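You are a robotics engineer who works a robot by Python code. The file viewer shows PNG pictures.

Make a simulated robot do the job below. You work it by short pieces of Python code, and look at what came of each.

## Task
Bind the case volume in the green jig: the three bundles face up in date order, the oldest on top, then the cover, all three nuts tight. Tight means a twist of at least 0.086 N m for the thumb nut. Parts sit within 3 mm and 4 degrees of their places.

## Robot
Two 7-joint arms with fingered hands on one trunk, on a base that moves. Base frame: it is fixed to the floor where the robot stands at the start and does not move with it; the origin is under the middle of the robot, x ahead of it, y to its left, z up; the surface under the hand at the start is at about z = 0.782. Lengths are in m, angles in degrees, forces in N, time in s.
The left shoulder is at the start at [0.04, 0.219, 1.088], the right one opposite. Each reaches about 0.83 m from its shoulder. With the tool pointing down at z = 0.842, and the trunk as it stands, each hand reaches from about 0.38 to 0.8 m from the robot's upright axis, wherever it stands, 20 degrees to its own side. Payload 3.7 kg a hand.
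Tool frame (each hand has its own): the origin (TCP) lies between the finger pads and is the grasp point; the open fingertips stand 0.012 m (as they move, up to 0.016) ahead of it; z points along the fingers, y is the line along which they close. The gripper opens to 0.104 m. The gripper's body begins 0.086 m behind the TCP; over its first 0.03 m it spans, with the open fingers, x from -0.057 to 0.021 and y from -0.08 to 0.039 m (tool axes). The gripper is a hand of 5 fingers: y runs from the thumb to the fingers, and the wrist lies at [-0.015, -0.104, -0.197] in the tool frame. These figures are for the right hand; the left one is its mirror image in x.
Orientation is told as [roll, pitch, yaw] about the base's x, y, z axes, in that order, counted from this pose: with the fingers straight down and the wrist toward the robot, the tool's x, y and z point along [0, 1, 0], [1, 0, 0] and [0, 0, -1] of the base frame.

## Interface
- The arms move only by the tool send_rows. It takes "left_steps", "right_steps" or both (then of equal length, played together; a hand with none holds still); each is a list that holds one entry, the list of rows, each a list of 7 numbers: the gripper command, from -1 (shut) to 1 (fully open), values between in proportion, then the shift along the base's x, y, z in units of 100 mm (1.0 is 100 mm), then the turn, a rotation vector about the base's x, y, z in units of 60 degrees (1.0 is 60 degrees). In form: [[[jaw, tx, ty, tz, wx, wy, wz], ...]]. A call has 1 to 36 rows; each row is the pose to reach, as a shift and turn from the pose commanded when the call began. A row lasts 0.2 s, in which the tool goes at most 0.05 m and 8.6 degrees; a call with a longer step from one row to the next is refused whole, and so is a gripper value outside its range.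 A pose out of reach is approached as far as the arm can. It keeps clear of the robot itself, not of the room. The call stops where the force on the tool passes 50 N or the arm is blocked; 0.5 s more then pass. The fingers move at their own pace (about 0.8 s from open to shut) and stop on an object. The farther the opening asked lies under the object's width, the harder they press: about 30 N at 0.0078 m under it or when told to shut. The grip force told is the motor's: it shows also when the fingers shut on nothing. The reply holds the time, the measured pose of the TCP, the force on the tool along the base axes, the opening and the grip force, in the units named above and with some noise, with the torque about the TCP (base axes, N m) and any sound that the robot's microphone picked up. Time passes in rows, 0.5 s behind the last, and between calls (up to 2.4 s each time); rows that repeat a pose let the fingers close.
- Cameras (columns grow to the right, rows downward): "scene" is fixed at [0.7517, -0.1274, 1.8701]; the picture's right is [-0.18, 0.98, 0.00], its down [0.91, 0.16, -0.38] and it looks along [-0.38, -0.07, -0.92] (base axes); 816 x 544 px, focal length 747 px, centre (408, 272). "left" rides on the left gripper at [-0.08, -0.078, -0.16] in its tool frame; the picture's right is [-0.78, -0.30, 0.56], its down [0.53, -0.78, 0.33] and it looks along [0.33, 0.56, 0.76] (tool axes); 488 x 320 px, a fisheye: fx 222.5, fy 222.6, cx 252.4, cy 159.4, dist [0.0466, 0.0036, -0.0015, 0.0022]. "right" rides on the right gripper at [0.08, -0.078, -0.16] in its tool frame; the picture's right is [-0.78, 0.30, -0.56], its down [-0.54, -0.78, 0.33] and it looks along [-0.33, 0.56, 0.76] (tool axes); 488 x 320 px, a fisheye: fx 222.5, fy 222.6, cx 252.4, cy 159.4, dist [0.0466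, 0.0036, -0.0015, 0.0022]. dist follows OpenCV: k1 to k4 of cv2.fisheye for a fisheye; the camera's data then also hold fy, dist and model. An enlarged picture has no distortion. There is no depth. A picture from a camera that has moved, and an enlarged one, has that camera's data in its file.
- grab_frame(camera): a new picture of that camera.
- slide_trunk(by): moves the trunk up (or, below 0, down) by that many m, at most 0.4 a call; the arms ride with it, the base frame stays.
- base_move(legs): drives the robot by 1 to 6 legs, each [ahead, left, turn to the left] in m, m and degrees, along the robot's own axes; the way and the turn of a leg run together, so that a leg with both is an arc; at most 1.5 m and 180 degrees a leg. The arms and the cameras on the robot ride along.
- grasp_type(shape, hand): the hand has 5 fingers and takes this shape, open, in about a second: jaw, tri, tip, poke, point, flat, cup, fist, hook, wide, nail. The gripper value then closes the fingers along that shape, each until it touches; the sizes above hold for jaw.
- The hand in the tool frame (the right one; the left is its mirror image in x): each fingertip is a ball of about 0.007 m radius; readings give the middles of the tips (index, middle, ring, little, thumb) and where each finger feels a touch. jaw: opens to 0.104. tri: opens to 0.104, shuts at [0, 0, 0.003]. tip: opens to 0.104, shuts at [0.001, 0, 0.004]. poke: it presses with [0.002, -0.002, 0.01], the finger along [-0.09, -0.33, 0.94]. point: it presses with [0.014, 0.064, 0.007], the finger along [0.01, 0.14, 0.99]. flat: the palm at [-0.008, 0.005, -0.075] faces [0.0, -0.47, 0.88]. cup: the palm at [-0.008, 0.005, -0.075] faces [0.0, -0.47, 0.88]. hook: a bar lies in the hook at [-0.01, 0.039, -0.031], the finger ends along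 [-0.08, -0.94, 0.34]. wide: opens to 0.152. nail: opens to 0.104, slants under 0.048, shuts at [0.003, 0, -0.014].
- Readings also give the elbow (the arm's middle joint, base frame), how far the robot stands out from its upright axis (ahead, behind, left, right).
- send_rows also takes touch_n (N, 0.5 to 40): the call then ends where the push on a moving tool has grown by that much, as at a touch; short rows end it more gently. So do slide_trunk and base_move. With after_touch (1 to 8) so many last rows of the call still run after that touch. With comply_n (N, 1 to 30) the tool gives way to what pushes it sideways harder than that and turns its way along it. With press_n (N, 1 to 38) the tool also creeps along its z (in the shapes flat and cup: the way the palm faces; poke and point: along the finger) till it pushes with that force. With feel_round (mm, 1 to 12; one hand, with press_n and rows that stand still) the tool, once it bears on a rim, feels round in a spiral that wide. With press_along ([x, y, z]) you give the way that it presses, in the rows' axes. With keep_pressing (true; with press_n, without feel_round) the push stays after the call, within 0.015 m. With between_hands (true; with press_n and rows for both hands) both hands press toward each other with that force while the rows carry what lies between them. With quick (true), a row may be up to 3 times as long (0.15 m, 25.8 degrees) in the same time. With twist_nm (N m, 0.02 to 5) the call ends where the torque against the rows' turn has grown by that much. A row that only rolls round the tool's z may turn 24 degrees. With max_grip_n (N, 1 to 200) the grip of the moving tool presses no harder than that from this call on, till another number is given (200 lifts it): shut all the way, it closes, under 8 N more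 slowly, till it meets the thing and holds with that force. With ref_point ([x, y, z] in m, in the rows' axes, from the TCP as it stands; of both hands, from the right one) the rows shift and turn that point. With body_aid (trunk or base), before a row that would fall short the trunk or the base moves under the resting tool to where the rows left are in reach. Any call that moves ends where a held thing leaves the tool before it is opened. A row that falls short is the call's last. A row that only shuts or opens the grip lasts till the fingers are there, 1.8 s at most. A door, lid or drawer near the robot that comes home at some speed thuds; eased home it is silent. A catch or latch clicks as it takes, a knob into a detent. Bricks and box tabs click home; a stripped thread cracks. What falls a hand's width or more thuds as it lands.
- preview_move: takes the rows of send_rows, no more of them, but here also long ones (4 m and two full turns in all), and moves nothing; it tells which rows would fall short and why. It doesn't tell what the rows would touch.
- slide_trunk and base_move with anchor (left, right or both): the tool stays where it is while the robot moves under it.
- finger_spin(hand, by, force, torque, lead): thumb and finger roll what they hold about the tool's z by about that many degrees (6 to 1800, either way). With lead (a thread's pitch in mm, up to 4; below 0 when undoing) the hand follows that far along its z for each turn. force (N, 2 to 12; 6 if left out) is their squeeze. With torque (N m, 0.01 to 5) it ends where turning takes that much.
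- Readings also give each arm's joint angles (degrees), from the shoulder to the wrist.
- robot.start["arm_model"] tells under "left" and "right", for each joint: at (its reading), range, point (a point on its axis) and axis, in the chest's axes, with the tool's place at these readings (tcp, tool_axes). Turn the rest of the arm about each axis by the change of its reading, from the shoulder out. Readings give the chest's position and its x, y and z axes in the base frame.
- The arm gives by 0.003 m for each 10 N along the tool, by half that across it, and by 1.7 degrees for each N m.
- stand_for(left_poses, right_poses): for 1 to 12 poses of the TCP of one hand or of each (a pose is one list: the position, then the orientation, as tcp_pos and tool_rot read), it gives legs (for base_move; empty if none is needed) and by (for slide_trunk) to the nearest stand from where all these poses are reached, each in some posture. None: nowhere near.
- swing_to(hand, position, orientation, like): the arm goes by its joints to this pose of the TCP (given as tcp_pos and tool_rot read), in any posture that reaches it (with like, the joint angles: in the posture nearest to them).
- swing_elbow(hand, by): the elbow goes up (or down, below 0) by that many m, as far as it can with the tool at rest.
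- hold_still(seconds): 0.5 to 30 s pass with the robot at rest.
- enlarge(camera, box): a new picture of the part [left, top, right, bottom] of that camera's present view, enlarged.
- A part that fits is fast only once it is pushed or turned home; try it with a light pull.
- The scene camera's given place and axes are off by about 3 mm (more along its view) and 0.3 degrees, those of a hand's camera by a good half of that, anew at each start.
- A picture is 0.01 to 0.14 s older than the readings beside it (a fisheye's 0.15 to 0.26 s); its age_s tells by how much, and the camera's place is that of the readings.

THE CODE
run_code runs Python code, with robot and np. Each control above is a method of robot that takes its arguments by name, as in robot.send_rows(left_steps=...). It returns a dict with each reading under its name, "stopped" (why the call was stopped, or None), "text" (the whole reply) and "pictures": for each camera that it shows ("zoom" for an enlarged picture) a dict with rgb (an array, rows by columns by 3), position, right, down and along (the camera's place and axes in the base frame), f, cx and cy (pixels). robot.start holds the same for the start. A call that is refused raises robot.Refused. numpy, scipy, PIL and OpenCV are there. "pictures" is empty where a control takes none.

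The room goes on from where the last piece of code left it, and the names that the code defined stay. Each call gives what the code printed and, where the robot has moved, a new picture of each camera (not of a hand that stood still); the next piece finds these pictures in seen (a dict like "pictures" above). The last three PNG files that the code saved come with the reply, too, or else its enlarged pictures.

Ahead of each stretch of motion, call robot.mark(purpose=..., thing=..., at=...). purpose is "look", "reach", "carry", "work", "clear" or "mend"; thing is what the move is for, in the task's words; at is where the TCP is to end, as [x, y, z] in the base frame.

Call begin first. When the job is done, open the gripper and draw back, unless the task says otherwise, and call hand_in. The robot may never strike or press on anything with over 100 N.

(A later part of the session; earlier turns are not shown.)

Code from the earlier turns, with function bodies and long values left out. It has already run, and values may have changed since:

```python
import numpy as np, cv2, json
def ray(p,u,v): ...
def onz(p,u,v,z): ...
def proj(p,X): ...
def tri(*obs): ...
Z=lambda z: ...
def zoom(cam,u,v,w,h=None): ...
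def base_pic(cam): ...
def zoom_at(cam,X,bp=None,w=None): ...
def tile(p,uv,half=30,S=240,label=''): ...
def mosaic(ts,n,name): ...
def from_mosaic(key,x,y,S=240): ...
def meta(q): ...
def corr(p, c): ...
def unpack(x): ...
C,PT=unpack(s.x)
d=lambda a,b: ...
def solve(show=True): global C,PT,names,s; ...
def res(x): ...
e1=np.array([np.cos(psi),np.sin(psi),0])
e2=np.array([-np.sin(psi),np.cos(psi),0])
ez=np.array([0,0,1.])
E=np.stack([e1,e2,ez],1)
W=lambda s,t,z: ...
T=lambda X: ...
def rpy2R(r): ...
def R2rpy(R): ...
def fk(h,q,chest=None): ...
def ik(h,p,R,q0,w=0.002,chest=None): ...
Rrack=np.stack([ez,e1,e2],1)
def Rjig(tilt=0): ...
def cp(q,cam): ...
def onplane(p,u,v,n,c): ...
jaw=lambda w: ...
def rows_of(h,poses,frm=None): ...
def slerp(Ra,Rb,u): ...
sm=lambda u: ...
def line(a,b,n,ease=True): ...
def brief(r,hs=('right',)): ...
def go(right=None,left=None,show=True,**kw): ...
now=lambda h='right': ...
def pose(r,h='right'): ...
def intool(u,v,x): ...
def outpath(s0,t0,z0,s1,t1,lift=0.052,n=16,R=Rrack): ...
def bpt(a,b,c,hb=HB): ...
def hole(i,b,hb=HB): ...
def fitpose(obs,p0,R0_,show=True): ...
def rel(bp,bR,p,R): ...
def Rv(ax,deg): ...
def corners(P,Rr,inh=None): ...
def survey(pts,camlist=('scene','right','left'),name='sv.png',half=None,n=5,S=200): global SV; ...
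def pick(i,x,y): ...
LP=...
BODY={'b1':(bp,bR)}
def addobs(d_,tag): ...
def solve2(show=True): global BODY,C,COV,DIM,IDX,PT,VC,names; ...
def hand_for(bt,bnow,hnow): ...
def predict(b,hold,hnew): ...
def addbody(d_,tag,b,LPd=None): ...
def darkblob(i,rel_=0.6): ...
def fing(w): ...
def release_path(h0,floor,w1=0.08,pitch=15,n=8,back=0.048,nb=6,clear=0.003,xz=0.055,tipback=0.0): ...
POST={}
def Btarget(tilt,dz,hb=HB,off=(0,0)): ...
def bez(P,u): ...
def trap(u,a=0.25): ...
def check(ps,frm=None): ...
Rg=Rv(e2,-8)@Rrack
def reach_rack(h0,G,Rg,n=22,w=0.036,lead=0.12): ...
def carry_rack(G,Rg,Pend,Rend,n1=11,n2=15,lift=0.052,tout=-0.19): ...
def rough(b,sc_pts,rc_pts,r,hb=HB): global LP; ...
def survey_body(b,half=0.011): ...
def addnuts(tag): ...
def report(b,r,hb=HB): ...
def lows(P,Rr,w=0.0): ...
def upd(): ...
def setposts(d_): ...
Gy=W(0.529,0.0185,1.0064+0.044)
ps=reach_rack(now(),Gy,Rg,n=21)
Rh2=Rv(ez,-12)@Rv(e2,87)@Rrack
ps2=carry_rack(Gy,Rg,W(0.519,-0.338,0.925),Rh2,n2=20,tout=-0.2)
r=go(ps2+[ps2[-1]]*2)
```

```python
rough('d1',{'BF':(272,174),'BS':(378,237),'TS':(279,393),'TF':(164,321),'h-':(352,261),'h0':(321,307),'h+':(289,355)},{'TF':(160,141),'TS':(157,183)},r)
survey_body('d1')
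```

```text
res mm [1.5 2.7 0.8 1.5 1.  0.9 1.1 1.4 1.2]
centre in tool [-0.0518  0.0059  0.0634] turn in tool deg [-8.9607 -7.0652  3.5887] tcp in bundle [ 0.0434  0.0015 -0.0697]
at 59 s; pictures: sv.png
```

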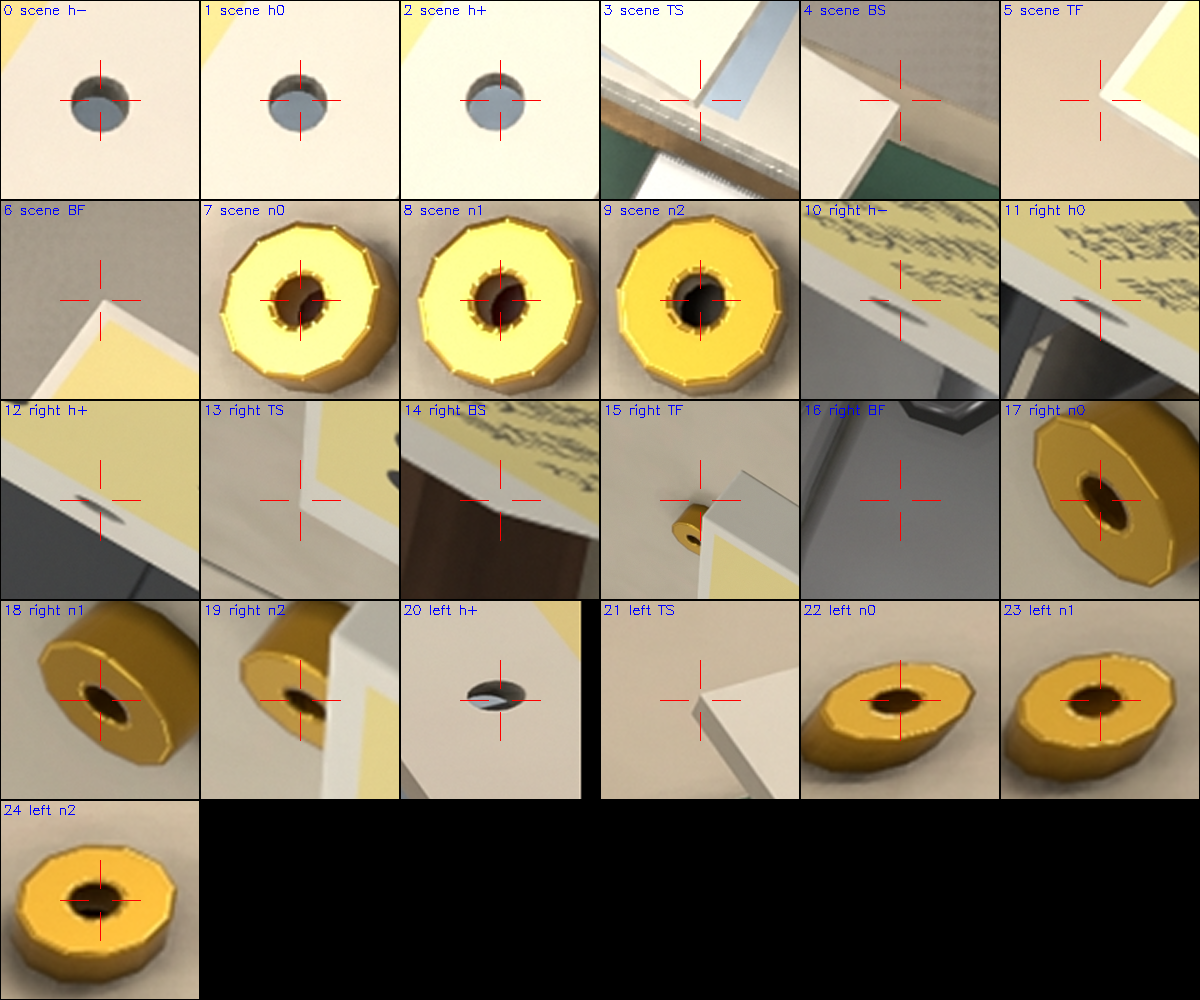

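```python
addbody({0:(100,103),1:(298,103),2:(495,101),3:(693,99),4:(899,106),5:(1099,96),6:(104,299),10:(898,311),11:(1099,310),12:(100,509),13:(300,508),14:(497,511),15:(705,515),20:(496,696),21:(699,695)},'5','d1')
addobs({i:darkblob(i,0.5) for i in(17,18,22,23,24)},'5')
import inspect
solve2.__code__=solve2.__code__.replace(co_consts=tuple(0.0013 if c==0.0006 else c for c in solve2.__code__.co_consts))
solve2(); upd(); report('d1',r)
for tilt,dz in((11,0.006),(11,-0.007),(11,-0.009),(12,-0.008)):
    P,Rr=hand_for(Btarget(tilt,dz),BODY['d1'],pose(r)); print(tilt,dz,T(P),lows(P,Rr))
```

```text
cost 50.0 dims [-0.0582 -0.204  -0.1732]
scene [ 0.3409 -1.4815 -2.7369] [ 0.3945  0.0292 -0.0467]
right [0.1994 1.1568 0.7014] [-0.0138  0.1172  0.1369]
left [0.2171 1.1849 0.1918] [ 0.0165 -0.1298  0.0629]
right2 [ 1.4465  0.4637 -0.6294] [ 0.0439 -0.1578  0.1435]
right3 [ 0.173   0.646  -0.1505] [ 0.0504  0.     -0.0464]
right4 [-0.6885 -0.9641 -0.0694] [-0.0553  0.1898 -0.079 ]
right5 [-0.9071 -0.7444  0.0854] [-0.05    0.0227 -0.007 ]
p0 [ 0.3931 -0.1961  0.8235]
p1 [ 0.4731 -0.196   0.8235]
p2 [ 0.5531 -0.1959  0.8235]
n0 [ 0.737  -0.3164  0.7906]
n1 [ 0.7341 -0.1927  0.7906]
n2 [ 0.6812 -0.0742  0.7905]
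bbFL [ 0.6044 -0.1785  0.788 ]
yelR [ 0.5236 -0.0029  1.1347]
bluR [ 0.5857 -0.003   1.1796]
covR [ 0.3964 -0.0029  1.0445]
worst [('right4', 'n2', np.int64(64), np.float64(0.79)), ('right2', 'n2', np.int64(52), np.float64(0.53)), ('scene0', 'bbFL', np.int64(8), np.float64(0.47)), ('right2', 'b2', np.int64(97), np.float64(0.44)), ('right0', 'bbFL', np.int64(23), np.float64(0.42))]
centre in tool [-0.051   0.0051  0.0638] turn in tool deg [-9.112  -6.8465  3.617 ] tcp in bundle [ 0.0429  0.0025 -0.0696]
hole underside -1 [ 0.4066 -0.183   0.9022]  minus post top mm [12.3792 11.8148 78.7171]
hole underside 0 [ 0.4862 -0.1903  0.9004]  minus post top mm [12.017   4.5737 76.9193]
hole underside 1 [ 0.5659 -0.1977  0.8986]  minus post top mm [11.672  -2.7795 75.1163]
yaw -5.2875906040359055 top end up -1.3026100764874495 spine down 9.50165017965932
11 0.006 [ 0.517  -0.3376  0.8587] [[0.505, -0.37, 0.813], [0.507, -0.341, 0.827], [0.487, -0.371, 0.813], [0.489, -0.343, 0.827], [0.499, -0.417, 0.816]]
11 -0.007 [ 0.517  -0.3376  0.8457] [[0.505, -0.37, 0.8], [0.507, -0.341, 0.814], [0.487, -0.371, 0.8], [0.489, -0.343, 0.814], [0.499, -0.417, 0.803]]
11 -0.009 [ 0.517  -0.3376  0.8437] [[0.505, -0.37, 0.798], [0.507, -0.341, 0.812], [0.487, -0.371, 0.798], [0.489, -0.343, 0.812], [0.499, -0.417, 0.801]]
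12 -0.008 [ 0.517  -0.3371  0.8472] [[0.505, -0.371, 0.802], [0.507, -0.341, 0.816], [0.487, -0.371, 0.802], [0.489, -0.343, 0.816], [0.499, -0.417, 0.806]]
at 59 s; pictures: none, as the robot has not moved
```

```python
P,Rr=hand_for(Btarget(11.5,0.006),BODY['d1'],now())
ps=line(now(),(P,Rr,-1.0),8)
r=go(ps+[ps[-1]]*2)
BODY['d2']=Btarget(11.5,0.006); survey_body('d2')
```

```text
t 60.7 stopped: None
right tcp(s,t,z) [ 0.5177 -0.3368  0.8601] rot [68.2, 85.2, -43.2] F(s,t,z) [ 0.1 -1.1 -3.8] M [-0.209 -0.148  0.01 ] open 0.0002 grip 29.8
   q [-5.6, 69.3, 12.1, 74.7, -60.4, 85.1, -91.6] elbow [0.0474, -0.5174, 0.9774]
   > left_mean force: [0.21, 0.06, -0.16]
   > right_mean force: [0.22, -0.6, -2.91]
   > right_touch: [[0.0065, 0.0025, 0.0044], [-0.0102, 0.0024, 0.0052], [-0.0277, 0.0002, 0.0008], -, [-0.0009, -0.0064, 0.0023]]
   > right joints allow a turn about the tool's z of: [40.0, -80.0]
at 61 s; pictures: scene, right, sv.png
```

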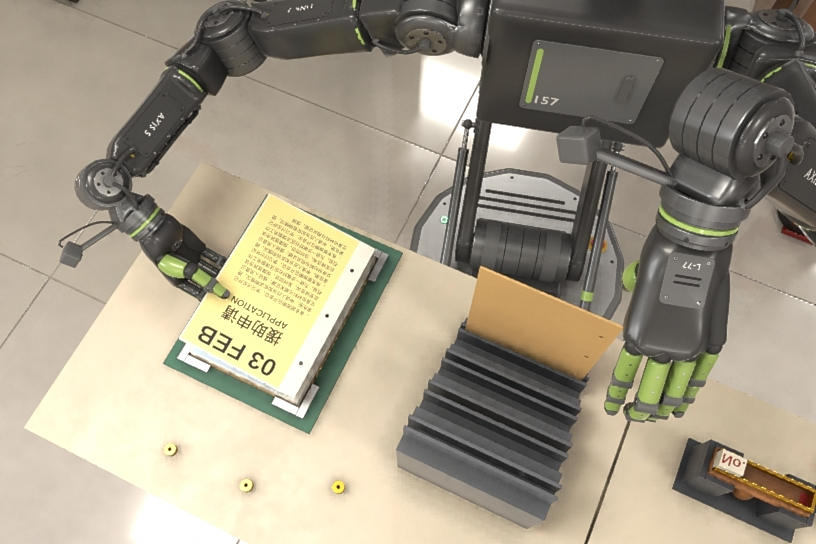

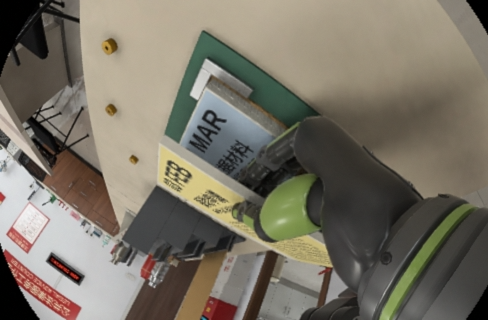

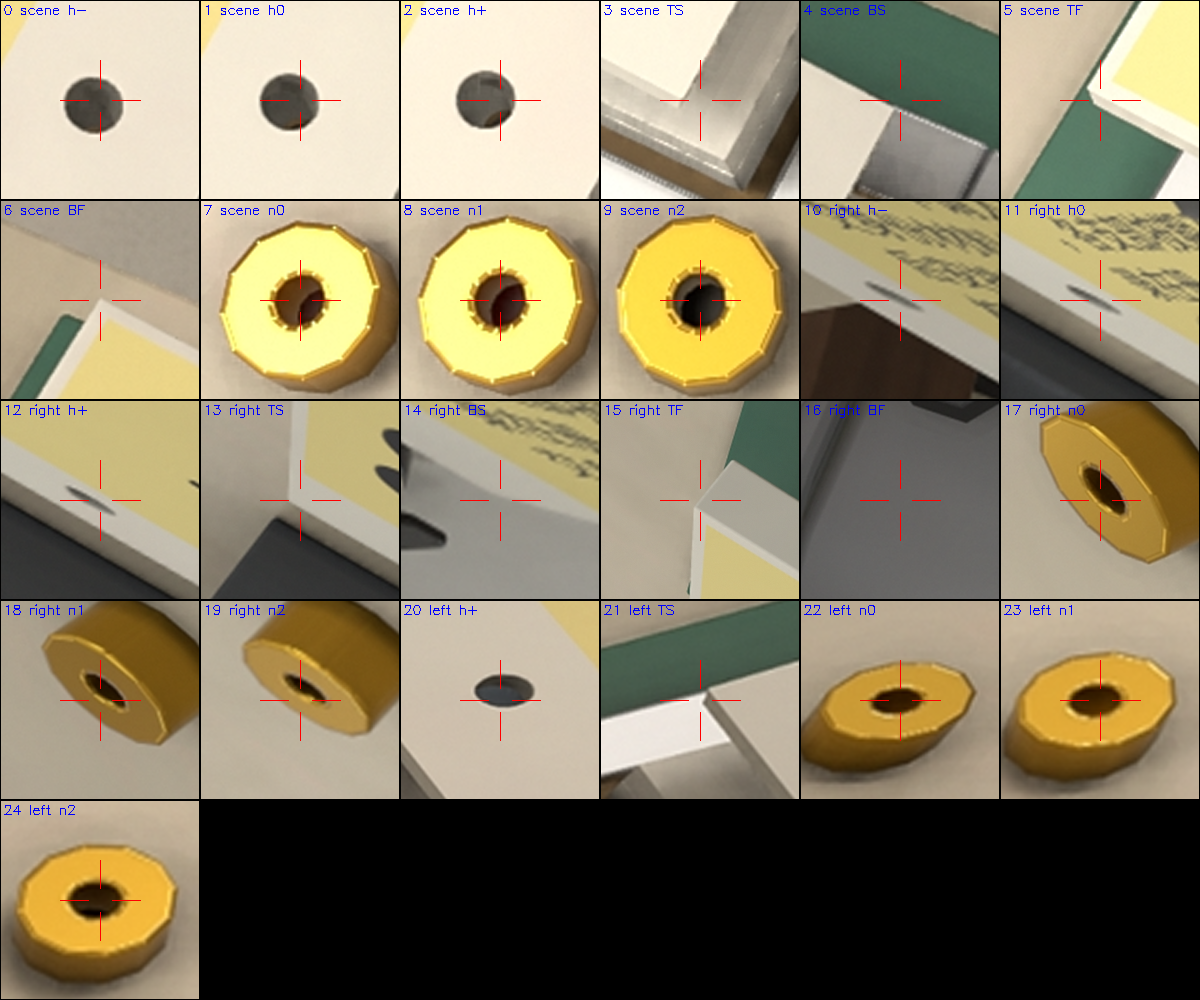

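```python
addbody({0:(94,105),1:(289,102),2:(485,99),3:(680,100),4:(895,108),5:(1088,90),6:(100,299),10:(893,295),11:(1092,298),12:(91,500),13:(289,500),15:(695,507),20:(504,691),21:(709,690)},'6','d2')
addnuts('6'); solve2(); upd(); report('d2',r)
```

```text
nuts {17: [104.0, 90.0], 18: [105.0, 89.0], 19: [104.0, 87.0], 22: [96.0, 101.0], 23: [95.0, 100.0], 24: [95.0, 100.0]}
cost 57.9 dims [-0.049  -0.1797 -0.1584]
scene [ 0.4638 -1.6276 -2.7835] [ 0.3889  0.0198 -0.0433]
right [0.1677 1.0815 0.6261] [-0.0308  0.1201  0.1231]
left [0.2839 1.0996 0.2065] [ 0.0074 -0.1192  0.0632]
right3 [ 0.352  0.655 -0.189] [ 0.0733 -0.0041 -0.0294]
right4 [-0.5259 -1.0073 -0.094 ] [-0.0384  0.1859 -0.0599]
right5 [-0.7399 -0.7649  0.033 ] [-0.0305  0.0158  0.01  ]
right6 [-0.7478  0.0906  0.157 ] [-0.1126  0.0168 -0.0918]
p0 [ 0.3931 -0.1962  0.8234]
p1 [ 0.4731 -0.1961  0.8234]
p2 [ 0.5531 -0.196   0.8234]
n0 [ 0.737  -0.3166  0.7904]
n1 [ 0.7341 -0.1928  0.7904]
n2 [ 0.6812 -0.0743  0.7904]
bbFL [ 0.6044 -0.1786  0.7879]
yelR [ 0.5235 -0.0029  1.1347]
bluR [ 0.5856 -0.003   1.1797]
covR [ 0.3963 -0.003   1.0445]
worst [('right4', 'n2', np.int64(64), np.float64(0.78)), ('right2', 'n2', np.int64(52), np.float64(0.54)), ('scene0', 'bbFL', np.int64(8), np.float64(0.47)), ('right2', 'b2', np.int64(103), np.float64(0.46)), ('right0', 'bbFL', np.int64(23), np.float64(0.42))]
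centre in tool [-0.051   0.0041  0.0625] turn in tool deg [-9.5566 -6.623   3.353 ] tcp in bundle [ 0.0434  0.0041 -0.068 ]
hole underside -1 [ 0.3953 -0.1951  0.8304]  minus post top mm [ 1.1661 -0.1621  7.0094]
hole underside 0 [ 0.4753 -0.1955  0.8309]  minus post top mm [ 1.1594 -0.5116  7.5265]
hole underside 1 [ 0.5553 -0.196   0.8314]  minus post top mm [ 1.1698 -0.9727  8.0384]
yaw -0.3470483039303688 top end up 0.35385509395793524 spine down 11.615815555913084
at 61 s; pictures: none, as the robot has not moved
```

```python
h0=now(); b0=BODY['d2']
seq=[(11.6,0.005,0),(11.6,0.0025,0),(11.6,0.0,-0.0002),(11.7,-0.003,-0.0005),(11.9,-0.006,-0.0008),(12,-0.008,-0.001)]
ps=[(*hand_for(Btarget(tl,dz,off=(0,o)),b0,h0),-1.0) for tl,dz,o in seq]
print(T(ps[-1][0]),lows(*ps[-1][:2]))
r=go(ps+[ps[-1]]*2,touch_n=4)
BODY['d3']=Btarget(12,-0.008,off=(0,-0.001)); bp,bR=BODY['d3']
survey([(k,bp+bR@LP[k]) for k in('h-','h0','h+')],n=4)
print(E.T@now()[1])
```

```text
[ 0.5195 -0.3381  0.8453] [[0.507, -0.371, 0.8], [0.51, -0.342, 0.814], [0.489, -0.372, 0.8], [0.491, -0.344, 0.814], [0.502, -0.418, 0.804]]
t 62.5 stopped: None
right tcp(s,t,z) [ 0.5173 -0.3377  0.847 ] rot [61.8, 85.4, -49.2] F(s,t,z) [ 0.6  0.4 -2.8] M [-0.166 -0.116 -0.06 ] open 0.0002 grip 29.8
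   q [-3.6, 68.4, 9.2, 73.1, -61.3, 85.1, -93.2] elbow [0.0555, -0.5126, 0.9729]
   > left_mean force: [0.04, 0.14, -0.24]
   > right_mean force: [-0.35, 0.26, -2.69]
   > right_touch: [[0.0068, 0.0022, 0.0039], [-0.0122, 0.0021, 0.0038], [-0.0264, -0.0003, 0.0012], -, [-0.0001, -0.0052, 0.0025]]
   > right joints allow a turn about the tool's z of: [40.0, -80.0]
[[ 0.9913  0.0687  0.1125]
 [-0.1094 -0.0472  0.9929]
 [ 0.0735 -0.9965 -0.0393]]
at 63 s; pictures: scene, right, sv.png
```

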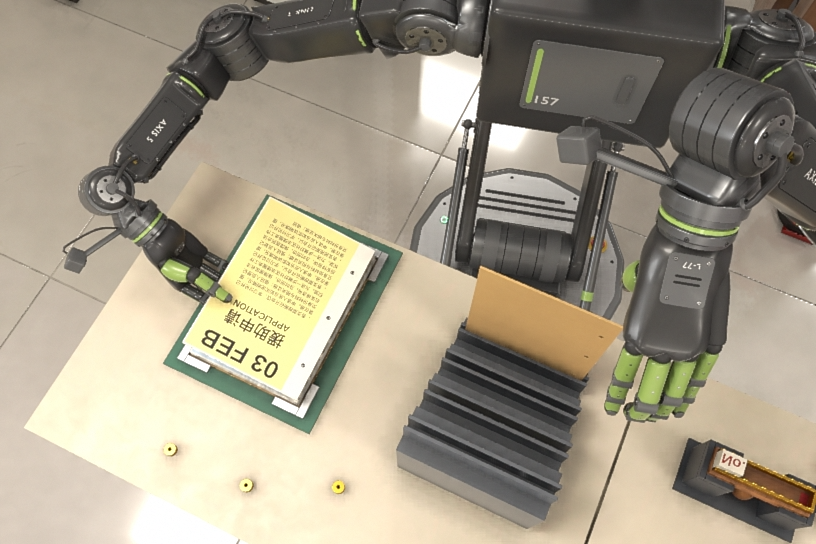

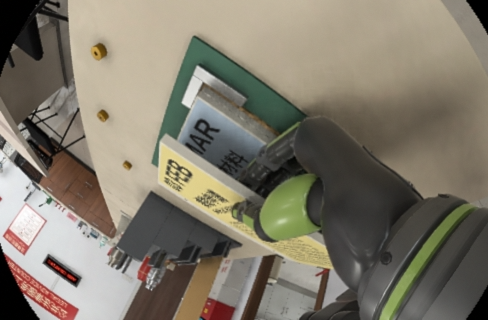

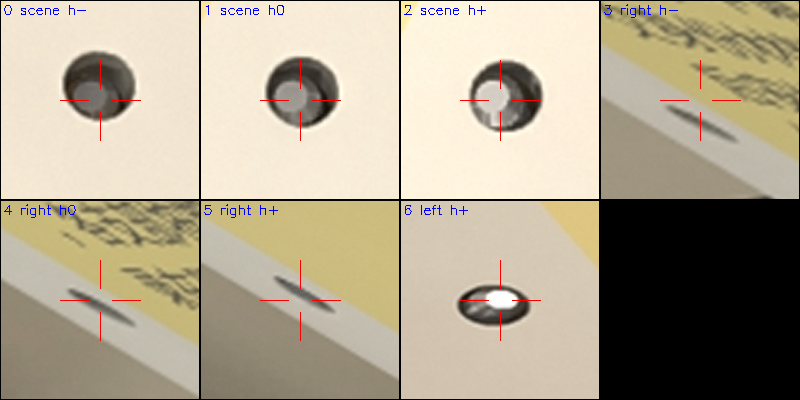

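```python
ps=release_path(now(),0.804,xz=0.015,back=0.046,tipback=0.001,pitch=14,nb=7,clear=0.002)
print([T(q[0]).round(4).tolist() for q in ps])
robot.mark(purpose='clear',thing='03 FEB bundle',at=[float(a) for a in ps[-1][0]])
r=go(ps)
BODY['s3']=Btarget(0,PT['bbFL'][2]+0.016-PT['p1'][2]); bp,bR=BODY['s3']
survey([(k,bp+bR@LP[k]) for k in('TS','BS','TF','BF')]+[(k,POST[k]) for k in('p0','p1','p2')],camlist=('scene','right'),n=7,S=180)
```

```text
[[0.5193, -0.3379, 0.8532], [0.5191, -0.3373, 0.8556], [0.5191, -0.3362, 0.8575], [0.5193, -0.3347, 0.8583], [0.5197, -0.3327, 0.8588], [0.5202, -0.3304, 0.8594], [0.5206, -0.3282, 0.8624], [0.5209, -0.3263, 0.8659], [0.5209, -0.3289, 0.8659], [0.5209, -0.3355, 0.8659], [0.5209, -0.3444, 0.8659], [0.5209, -0.3542, 0.8659], [0.5209, -0.3632, 0.8659], [0.5209, -0.3698, 0.8659], [0.5209, -0.3723, 0.8659]]
t 65.8 stopped: None
right tcp(s,t,z) [ 0.5198 -0.3728  0.8668] rot [3.2, 74.1, -109.1] F(s,t,z) [ 0.5  0.1 -0.1] M [-0.024  0.014  0.01 ] open 0.0819 grip 0.0
   q [-5.4, 78.5, 8.8, 74.9, -65.1, 86.0, -86.0] elbow [0.0564, -0.53, 1.0251]
   > right joints allow a turn about the tool's z of: [40.0, -90.0]
at 66 s; pictures: scene, right, sv.png
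```

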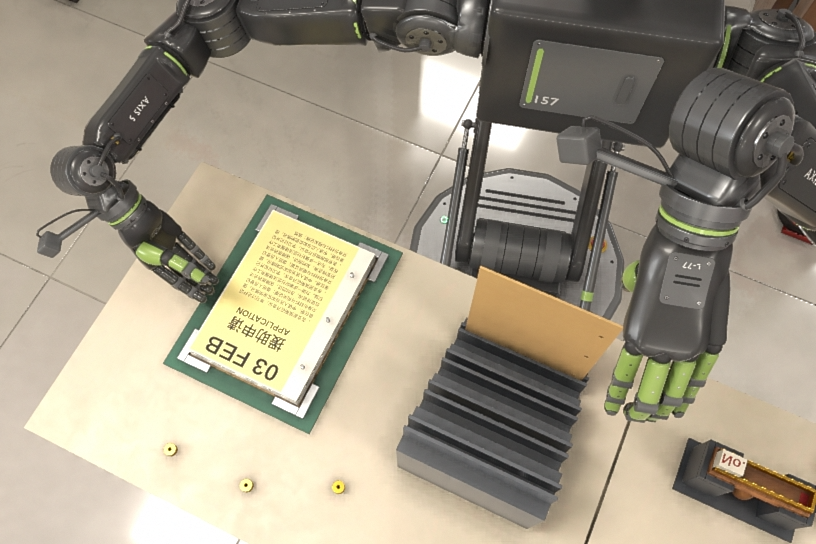

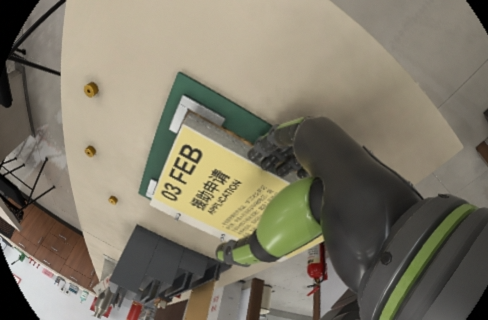

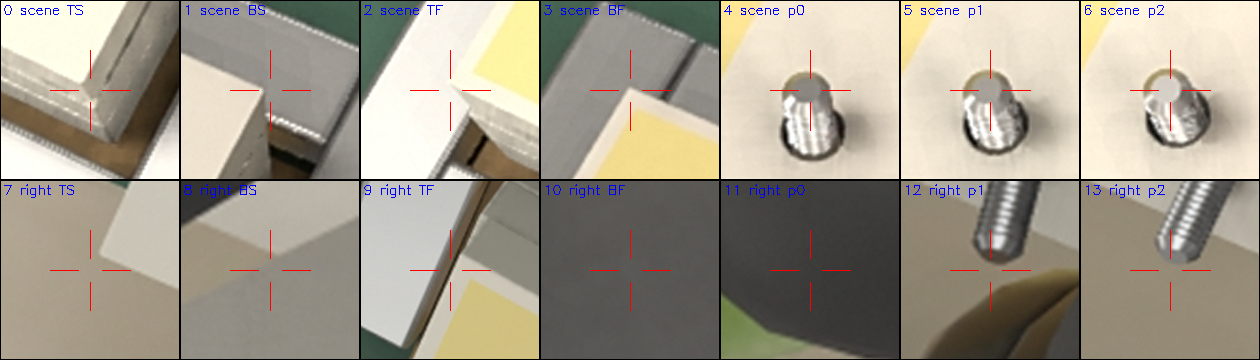

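```python
setposts({4:(807,90),5:(989,90),6:(1168,90)})
HBc=0.0015
cb=(W(0.399,0.088,0.916),Rrack)
survey([('TFf',cb[0]+cb[1]@bpt(1,-1,-1,HBc)),('TSf',cb[0]+cb[1]@bpt(1,-1,1,HBc)),('h+',cb[0]+cb[1]@hole(1,1,HBc)),('h0',cb[0]+cb[1]@hole(0,1,HBc))],camlist=('scene','left'),n=4,half=0.012)
V=zoom('scene',545,330,200,140)
Gc=W(0.4005,0.013,0.95)
ps=reach_rack(now(),Gc,Rg,n=19,w=0.032,lead=0.09); check(ps)
print(robot.preview_move(right_steps=[rows_of('right',ps)])['text'])
for P,Rr,g in ps: print(T(P), round(min(l[2] for l in lows(P,Rr,(g+1)*0.052)),3))
```

```text
p0 [1.2276 1.0276 0.    ]
p1 [1.1426 1.0091 0.    ]
p2 [1.185  0.8184 0.    ]
rows 19 max step 0.0418 8.5
every row is in reach
right fingertips at the last pose, as now bent (base frame): [[0.434, -0.097, 0.963], [0.437, -0.097, 0.947], [0.439, -0.101, 0.93], [0.438, -0.117, 0.916], [0.344, -0.074, 0.944]]
[ 0.5209 -0.3723  0.8676] 0.808
[ 0.5207 -0.3719  0.8728] 0.813
[ 0.5197 -0.3704  0.8809] 0.82
[ 0.5172 -0.3663  0.8913] 0.829
[ 0.5122 -0.358   0.903 ] 0.841
[ 0.5038 -0.3434  0.915 ] 0.853
[ 0.4931 -0.3234  0.9252] 0.864
[ 0.4807 -0.2989  0.9332] 0.874
[ 0.4675 -0.2703  0.9393] 0.883
[ 0.4539 -0.2382  0.9437] 0.892
[ 0.4407 -0.2028  0.9467] 0.899
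[ 0.4284 -0.1647  0.9486] 0.906
[ 0.4176 -0.1244  0.9496] 0.912
[ 0.4092 -0.084   0.95  ] 0.915
[ 0.4042 -0.0496  0.9501] 0.917
[ 0.4017 -0.0224  0.95  ] 0.917
[ 0.4007 -0.0028  0.95  ] 0.917
[0.4005 0.009  0.95  ] 0.917
[0.4005 0.013  0.95  ] 0.917
at 66 s; pictures: scene, sv.png
```

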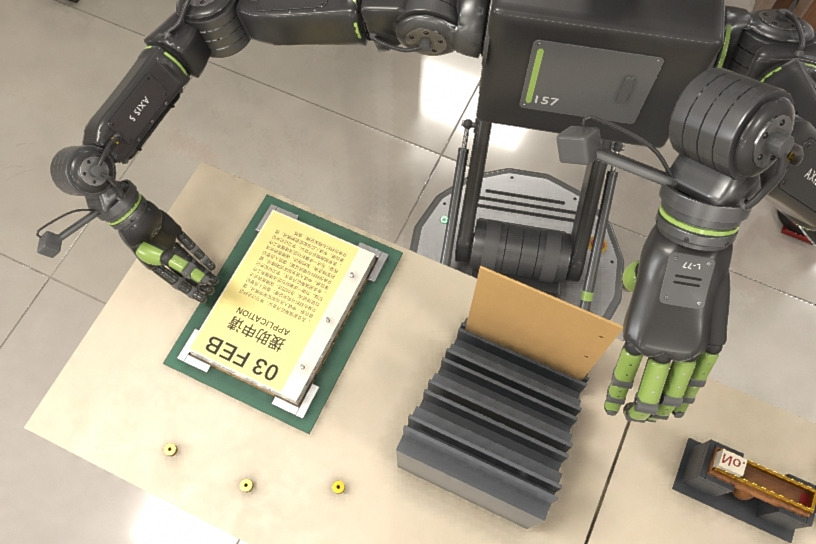

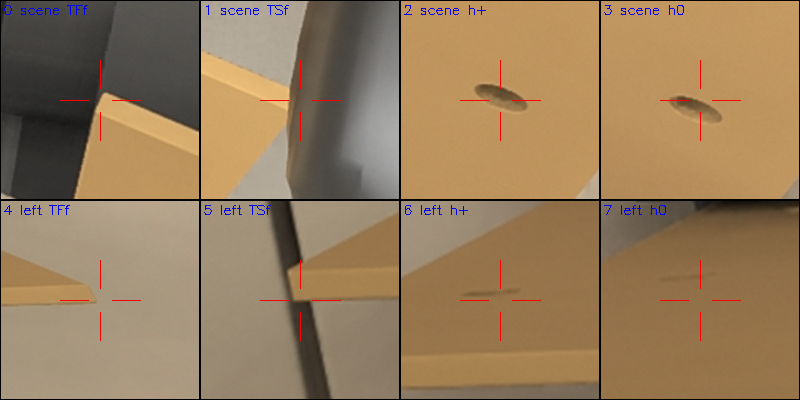

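```python
robot.mark(purpose='reach',thing='cover',at=[float(a) for a in Gc])
r=go(ps+[(Gc,Rg,-1.0)]*3)
print(r['right_fingertips'])
Rh3=Rv(e1,-6)@Rv(e2,83)@Rrack
ps2=carry_rack(Gc,Rg,W(0.508,-0.343,0.925),Rh3,n2=20,lift=0.085,tout=-0.2); check(ps2)
print(robot.preview_move(right_steps=[rows_of('right',ps2+[(W(0.508,-0.343,0.85),Rh3,-1)])])['text'])
for th in (0,15):
    Rb=Rv([0,1,0],-th)@Rv([0,0,1],9); inh=[Rb@np.array([-0.034,0,0.075]),Rb]
    print(th,[ (round(float(c[:,2].min()),3),round(float(c[:,1].max()),3)) for c in [corners(P,Rr,inh) for P,Rr,g in ps2[::2]]])
```

```text
t 71.8 stopped: None
right tcp(s,t,z) [0.3985 0.0147 0.9519] rot [89.9, -7.8, -14.7] F(s,t,z) [ 0.3 -0.7  0.4] M [-0.05  -0.086 -0.01 ] open 0.0002 grip 29.8
   q [-13.8, 11.6, 2.3, 137.4, -114.5, 39.9, -137.5] elbow [-0.0141, -0.2864, 0.7828]
   > left_mean force: [-0.09, -0.04, 0.24]
   > right_mean force: [0.56, -0.03, 0.21]
   > right_touch: [[0.0075, 0.0022, 0.0027], [-0.005, 0.0013, 0.0044], [-0.0271, -0.002, -0.0001], -, [0.0023, -0.0021, 0.0032]]
   > right joints allow a turn about the tool's z of: [30.0, -10.0]
[[0.0071, 0.0061, 0.0041], [-0.0063, 0.0043, 0.0044], [-0.028, 0.0028, 0.0004], [-0.0421, 0.0021, -0.0112], [0.0028, -0.0057, 0.0038]]
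rows 31 max step 0.0233 8.1
right hand would fall short: row 4, 5, 6, 7, 8, 9 (row 4: joint 4 at its end (1 is at the shoulder); short by 0.01 m and 0.0 degrees; another posture of the arm reaches the last pose; with body_aid the robot looks for a place from which the rows are in reach)
right fingertips at the last pose, as now bent (base frame): [[0.411, -0.459, 0.845], [0.398, -0.456, 0.845], [0.376, -0.454, 0.844], [0.359, -0.462, 0.845], [0.405, -0.457, 0.857]]
0 [(0.795, 0.179), (0.836, 0.179), (0.87, 0.169), (0.872, 0.147), (0.872, 0.112), (0.872, 0.074), (0.872, 0.035), (0.872, -0.004), (0.872, -0.043), (0.867, -0.081), (0.861, -0.119), (0.861, -0.15), (0.869, -0.17), (0.886, -0.177), (0.904, -0.178), (0.9, -0.178)]
15 [(0.758, 0.197), (0.799, 0.197), (0.833, 0.187), (0.835, 0.165), (0.835, 0.131), (0.835, 0.092), (0.835, 0.053), (0.835, 0.014), (0.835, -0.024), (0.83, -0.063), (0.827, -0.101), (0.832, -0.133), (0.848, -0.153), (0.875, -0.16), (0.901, -0.161), (0.893, -0.161)]
at 72 s; pictures: scene, right
```

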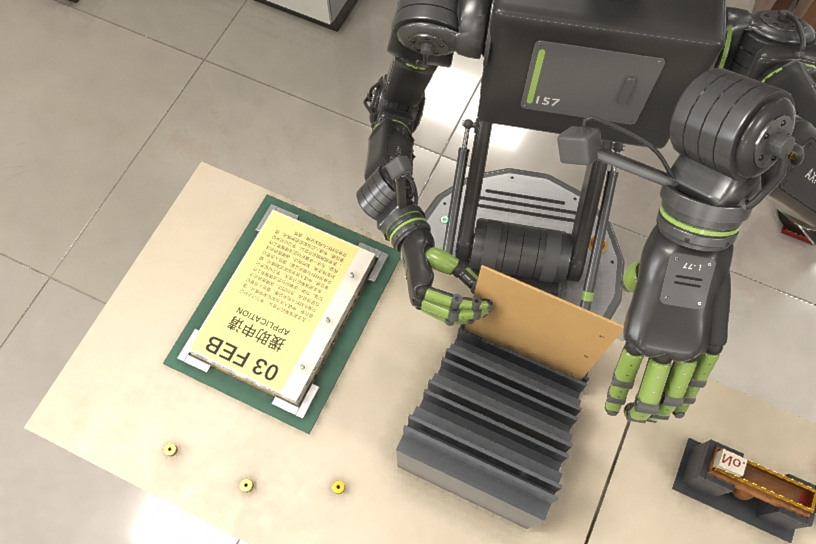

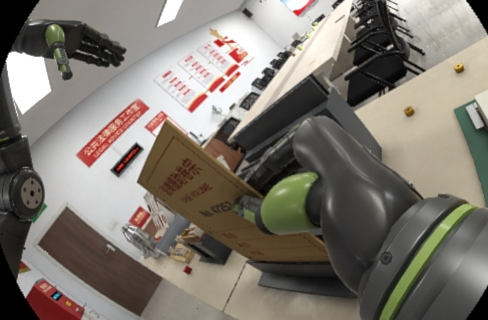

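```python
def carry_cover(lift1):
    base=carry_rack(Gc,Rg,W(0.508,-0.343,0.925),Rh3,n2=20,lift=0.085,tout=-0.2); out=[]
    for i,(P,Rr,g) in enumerate(base,1):
        q=T(P); zz=0.95+lift1*sm(i/5)+(0.085-lift1)*sm((0.013-q[1]-0.06)/0.13)
        out.append((W(q[0],q[1],min(q[2]+0.01*(i<6),zz)),Rr,g))
    return out
for l in (0.05,0.045):
    ps2=carry_cover(l); check(ps2)
    print(l,robot.preview_move(right_steps=[rows_of('right',ps2+[(W(0.508,-0.343,0.85),Rh3,-1)])])['text'])
print([T(p_[0]).round(3).tolist() for p_ in ps2[:18]])
```

```text
rows 31 max step 0.0233 8.1
0.05 every row is in reach
right fingertips at the last pose, as now bent (base frame): [[0.411, -0.459, 0.845], [0.398, -0.456, 0.845], [0.376, -0.454, 0.844], [0.359, -0.462, 0.845], [0.405, -0.457, 0.857]]
rows 31 max step 0.0233 8.1
0.045 every row is in reach
right fingertips at the last pose, as now bent (base frame): [[0.411, -0.459, 0.845], [0.398, -0.456, 0.845], [0.376, -0.454, 0.844], [0.359, -0.462, 0.845], [0.405, -0.457, 0.857]]
[[0.4, 0.013, 0.955], [0.4, 0.013, 0.966], [0.4, 0.013, 0.979], [0.4, 0.009, 0.99], [0.4, 0.003, 0.995], [0.4, -0.006, 0.995], [0.401, -0.019, 0.995], [0.4, -0.035, 0.995], [0.4, -0.054, 0.995], [0.4, -0.073, 0.999], [0.4, -0.092, 1.006], [0.4, -0.112, 1.015], [0.4, -0.131, 1.024], [0.401, -0.15, 1.031], [0.4, -0.17, 1.035], [0.4, -0.189, 1.035], [0.402, -0.209, 1.035], [0.406, -0.228, 1.033]]
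at 72 s; pictures: scene
```

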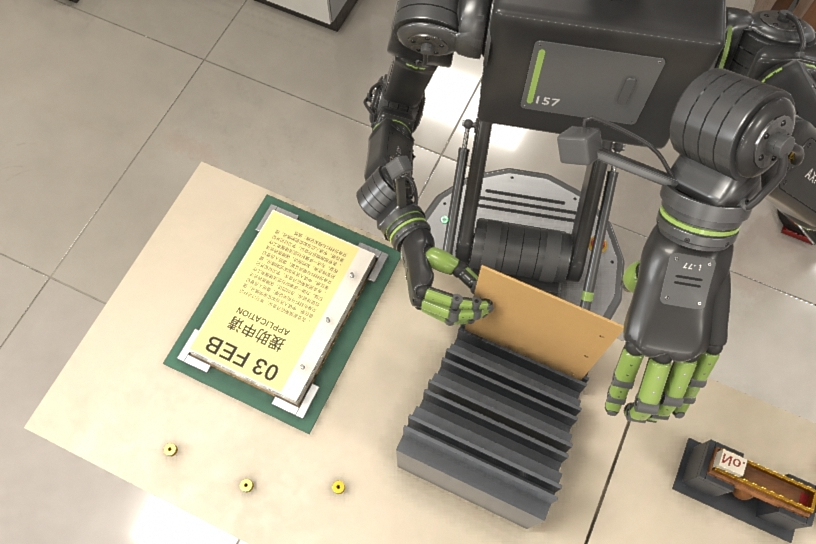

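```python
ps2=carry_cover(0.05)
robot.mark(purpose='carry',thing='cover',at=[float(a) for a in W(0.508,-0.343,0.852)])
r=go(ps2+[ps2[-1]]*2)
```

```text
t 78.7 stopped: None
right tcp(s,t,z) [ 0.5058 -0.3415  0.9264] rot [49.4, 80.8, -55.0] F(s,t,z) [-0.1  0.3 -1.2] M [-0.067 -0.059 -0.01 ] open 0.0002 grip 29.7
   q [-32.1, 86.2, 29.3, 77.1, -45.1, 83.3, -98.3] elbow [0.0478, -0.5367, 1.0723]
   > left_mean force: [0.0, -0.39, -0.48]
   > right_mean force: [-0.07, -0.09, -0.82]
   > right_touch: [[0.0064, 0.003, 0.004], [-0.0088, -0.0007, 0.0042], [-0.0269, -0.0042, 0.0012], -, [0.0004, -0.0024, 0.0033]]
   > right joints allow a turn about the tool's z of: [50.0, -90.0]
at 79 s; pictures: scene, right
```

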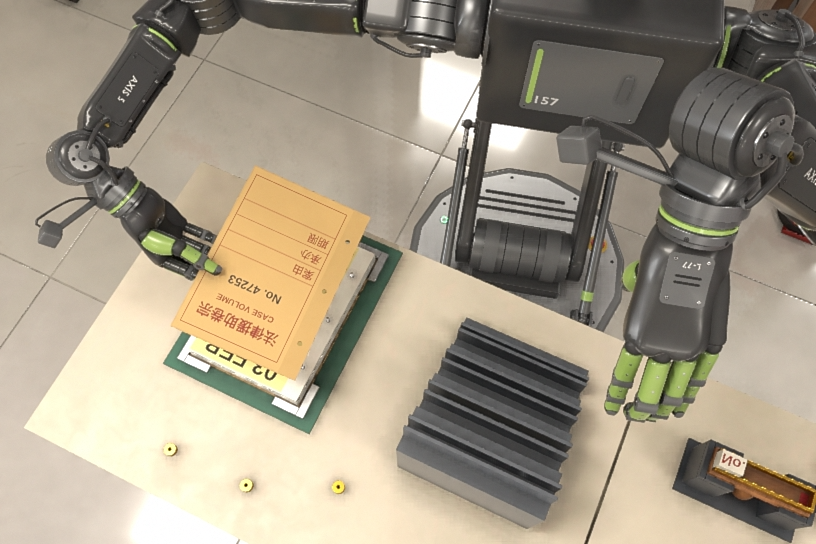

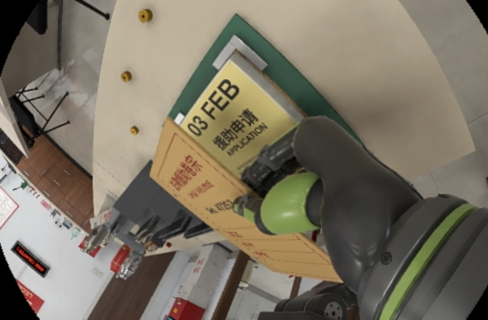

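```python
rough('e1',{'BF':(256,167),'BS':(370,217),'TS':(295,380),'TF':(171,325),'h-':(347,242),'h0':(324,291),'h+':(299,343)},{'TF':(166,118),'TS':(150,174)},r,hb=HBc)
survey_body('e1')
```

```text
res mm [2.  1.4 0.2 1.  0.6 0.7 1.3 1.  1.3]
centre in tool [-0.0405  0.0025  0.069 ] turn in tool deg [-5.3407 -3.5435  9.6522] tcp in bundle [ 0.0358 -0.0024 -0.0716]
at 79 s; pictures: sv.png
```

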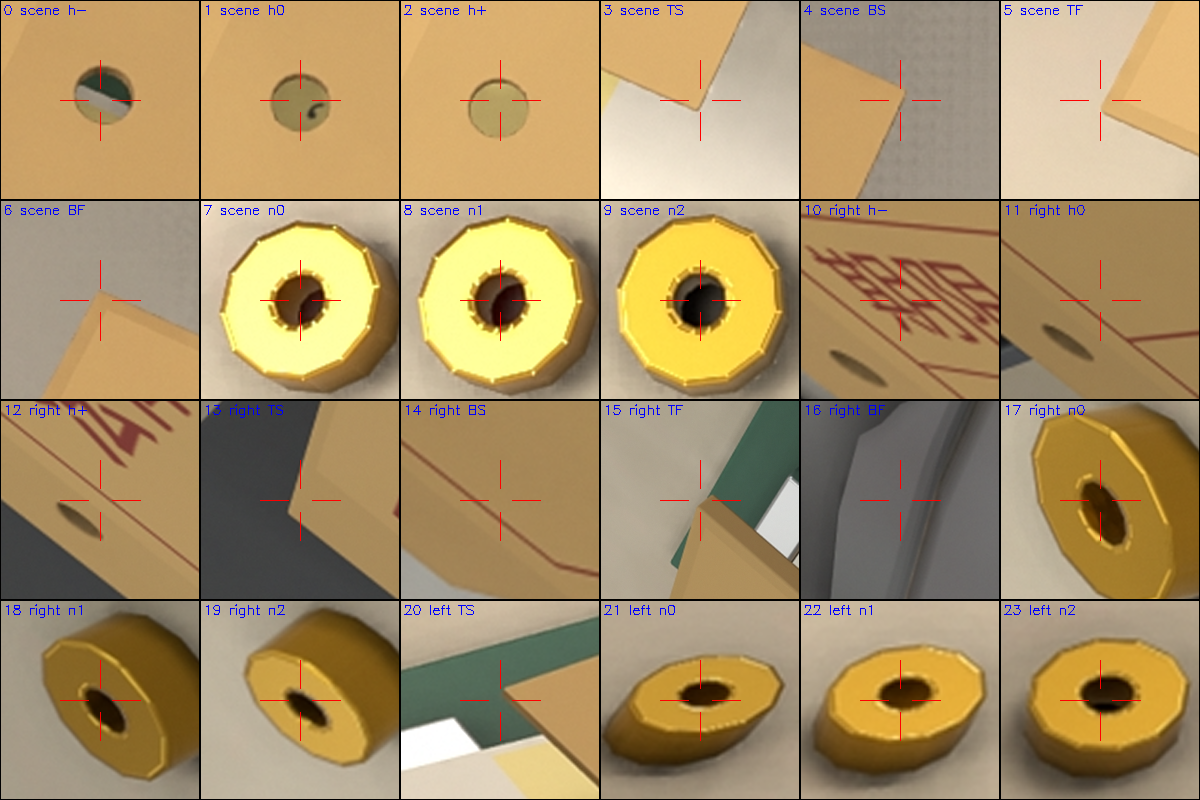

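```python
addbody({0:(103,95),1:(300,102),2:(498,108),3:(696,109),4:(907,93),5:(1101,110),6:(97,290),10:(858,368),11:(1068,342),12:(79,520),13:(288,513),14:(456,586),15:(699,508),20:(504,690)},'7','e1')
addnuts('7'); solve2(); upd(); report('e1',r,HBc)
def edge_clear(P,Rr,ztop,tedge=-0.3615,w=0.0):
    pts=fing(w)[1]; out=[]
    for a_,b_ in ((1,2),(6,7),(2,0),(7,5)):
        best=1
        for u in np.linspace(0,1,21):
            X=T(P+Rr@(pts[a_][0]*(1-u)+pts[b_][0]*u)); rad=pts[a_][1]*(1-u)+pts[b_][1]*u
            dd=np.hypot(max(tedge-X[1],0),max(X[2]-ztop,0)) if (X[1]<tedge or X[2]>ztop) else -0.01
            best=min(best,dd-rad)
        out.append(round(best*1000,1))
    return out
for tilt,dz in((12,-0.007),(13,-0.007),(14,-0.007),(15,-0.007),(15,-0.006)):
    bt=Btarget(tilt,dz,HBc); P,Rr=hand_for(bt,BODY['e1'],pose(r)); print(tilt,dz,T(P),edge_clear(P,Rr,0.812),'spine edge z',(bt[0]+bt[1]@bpt(0,1,1,HBc))[2])
```

```text
nuts {17: [105.0, 112.0], 18: [105.0, 110.0], 19: [106.0, 108.0], 21: [104.0, 94.0], 22: [105.0, 93.0], 23: [107.0, 94.0]}
cost 66.4 dims [-0.0471 -0.183  -0.1457]
scene [ 0.5028 -1.9693 -2.8563] [ 0.3791  0.018  -0.0478]
right [0.2524 0.9224 0.5516] [-0.0368  0.112   0.1099]
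left [0.1573 1.0781 0.1995] [-0.0053 -0.1116  0.0738]
right4 [-0.5118 -0.7947 -0.0827] [-0.0348  0.1956 -0.0463]
right5 [-0.6849 -0.5619  0.0248] [-0.0314  0.0173  0.0241]
right6 [-0.725   0.3026  0.168 ] [-0.108   0.0255 -0.0785]
right7 [-0.0637 -1.4286  0.0409] [-0.0115 -0.0397 -0.0793]
p0 [ 0.393  -0.1962  0.8235]
p1 [ 0.473  -0.1962  0.8235]
p2 [ 0.5529 -0.1961  0.8234]
n0 [ 0.737  -0.3166  0.7905]
n1 [ 0.734  -0.1929  0.7905]
n2 [ 0.6811 -0.0744  0.7904]
bbFL [ 0.6043 -0.1786  0.788 ]
yelR [ 0.5234 -0.003   1.1349]
bluR [ 0.5855 -0.003   1.1799]
covR [ 0.3962 -0.003   1.0447]
worst [('right4', 'n2', np.int64(64), np.float64(0.79)), ('right2', 'n2', np.int64(52), np.float64(0.54)), ('scene0', 'bbFL', np.int64(8), np.float64(0.48)), ('right2', 'b2', np.int64(109), np.float64(0.47)), ('right1', 'bbFL', np.int64(42), np.float64(0.42))]
centre in tool [-0.0389 -0.0009  0.0697] turn in tool deg [-4.9046 -3.3714 11.1312] tcp in bundle [ 0.0347 -0.0002 -0.0719]
hole underside -1 [ 0.383  -0.2018  0.9058]  minus post top mm [-11.1954  -6.633   82.2704]
hole underside 0 [ 0.4627 -0.1984  0.8994]  minus post top mm [-11.4375  -3.2685  75.9725]
hole underside 1 [ 0.5423 -0.195   0.8931]  minus post top mm [-11.7897   0.2568  69.6695]
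yaw 2.4539060490401767 top end up -4.531929560390663 spine down 10.939760932264763
12 -0.007 [ 0.5088 -0.3395  0.8489] [np.float64(-1.6), np.float64(-2.1), np.float64(4.9), np.float64(2.7)] spine edge z 0.8133437695029377
13 -0.007 [ 0.5088 -0.3389  0.8514] [np.float64(1.2), np.float64(0.6), np.float64(7.5), np.float64(5.4)] spine edge z 0.813088179050046
14 -0.007 [ 0.5088 -0.3383  0.8539] [np.float64(4.0), np.float64(3.4), np.float64(10.1), np.float64(8.1)] spine edge z 0.812833616431209
15 -0.007 [ 0.5088 -0.3376  0.8564] [np.float64(6.7), np.float64(6.2), np.float64(12.8), np.float64(10.8)] spine edge z 0.8125801591886662
15 -0.006 [ 0.5088 -0.3376  0.8574] [np.float64(7.7), np.float64(7.1), np.float64(13.8), np.float64(11.8)] spine edge z 0.8135801591886662
at 79 s; pictures: none, as the robot has not moved
```

```python
P,Rr=hand_for(Btarget(13.5,0.006,HBc),BODY['e1'],now())
ps=line(now(),(P,Rr,-1.0),8)
r=go(ps+[ps[-1]]*2)
BODY['e2']=Btarget(13.5,0.006,HBc); survey_body('e2')
```

```text
t 80.8 stopped: None
right tcp(s,t,z) [ 0.5086 -0.3375  0.8657] rot [54.2, 75.6, -52.7] F(s,t,z) [ 0.2  0.5 -1. ] M [-0.057 -0.057  0.03 ] open 0.0002 grip 30.1
   q [-34.4, 84.0, 22.9, 80.1, -46.0, 70.5, -104.9] elbow [0.0412, -0.5331, 1.059]
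   > left_mean force: [-0.14, -0.16, -0.08]
   > right_mean force: [0.28, 0.16, -1.33]
   > right_touch: [[0.0064, 0.0038, 0.0041], [-0.0088, -0.0003, 0.0048], [-0.0263, -0.0042, 0.0009], -, [-0.0007, -0.0023, 0.0023]]
   > right joints allow a turn about the tool's z of: [50.0, -80.0]
at 81 s; pictures: scene, right, sv.png
```

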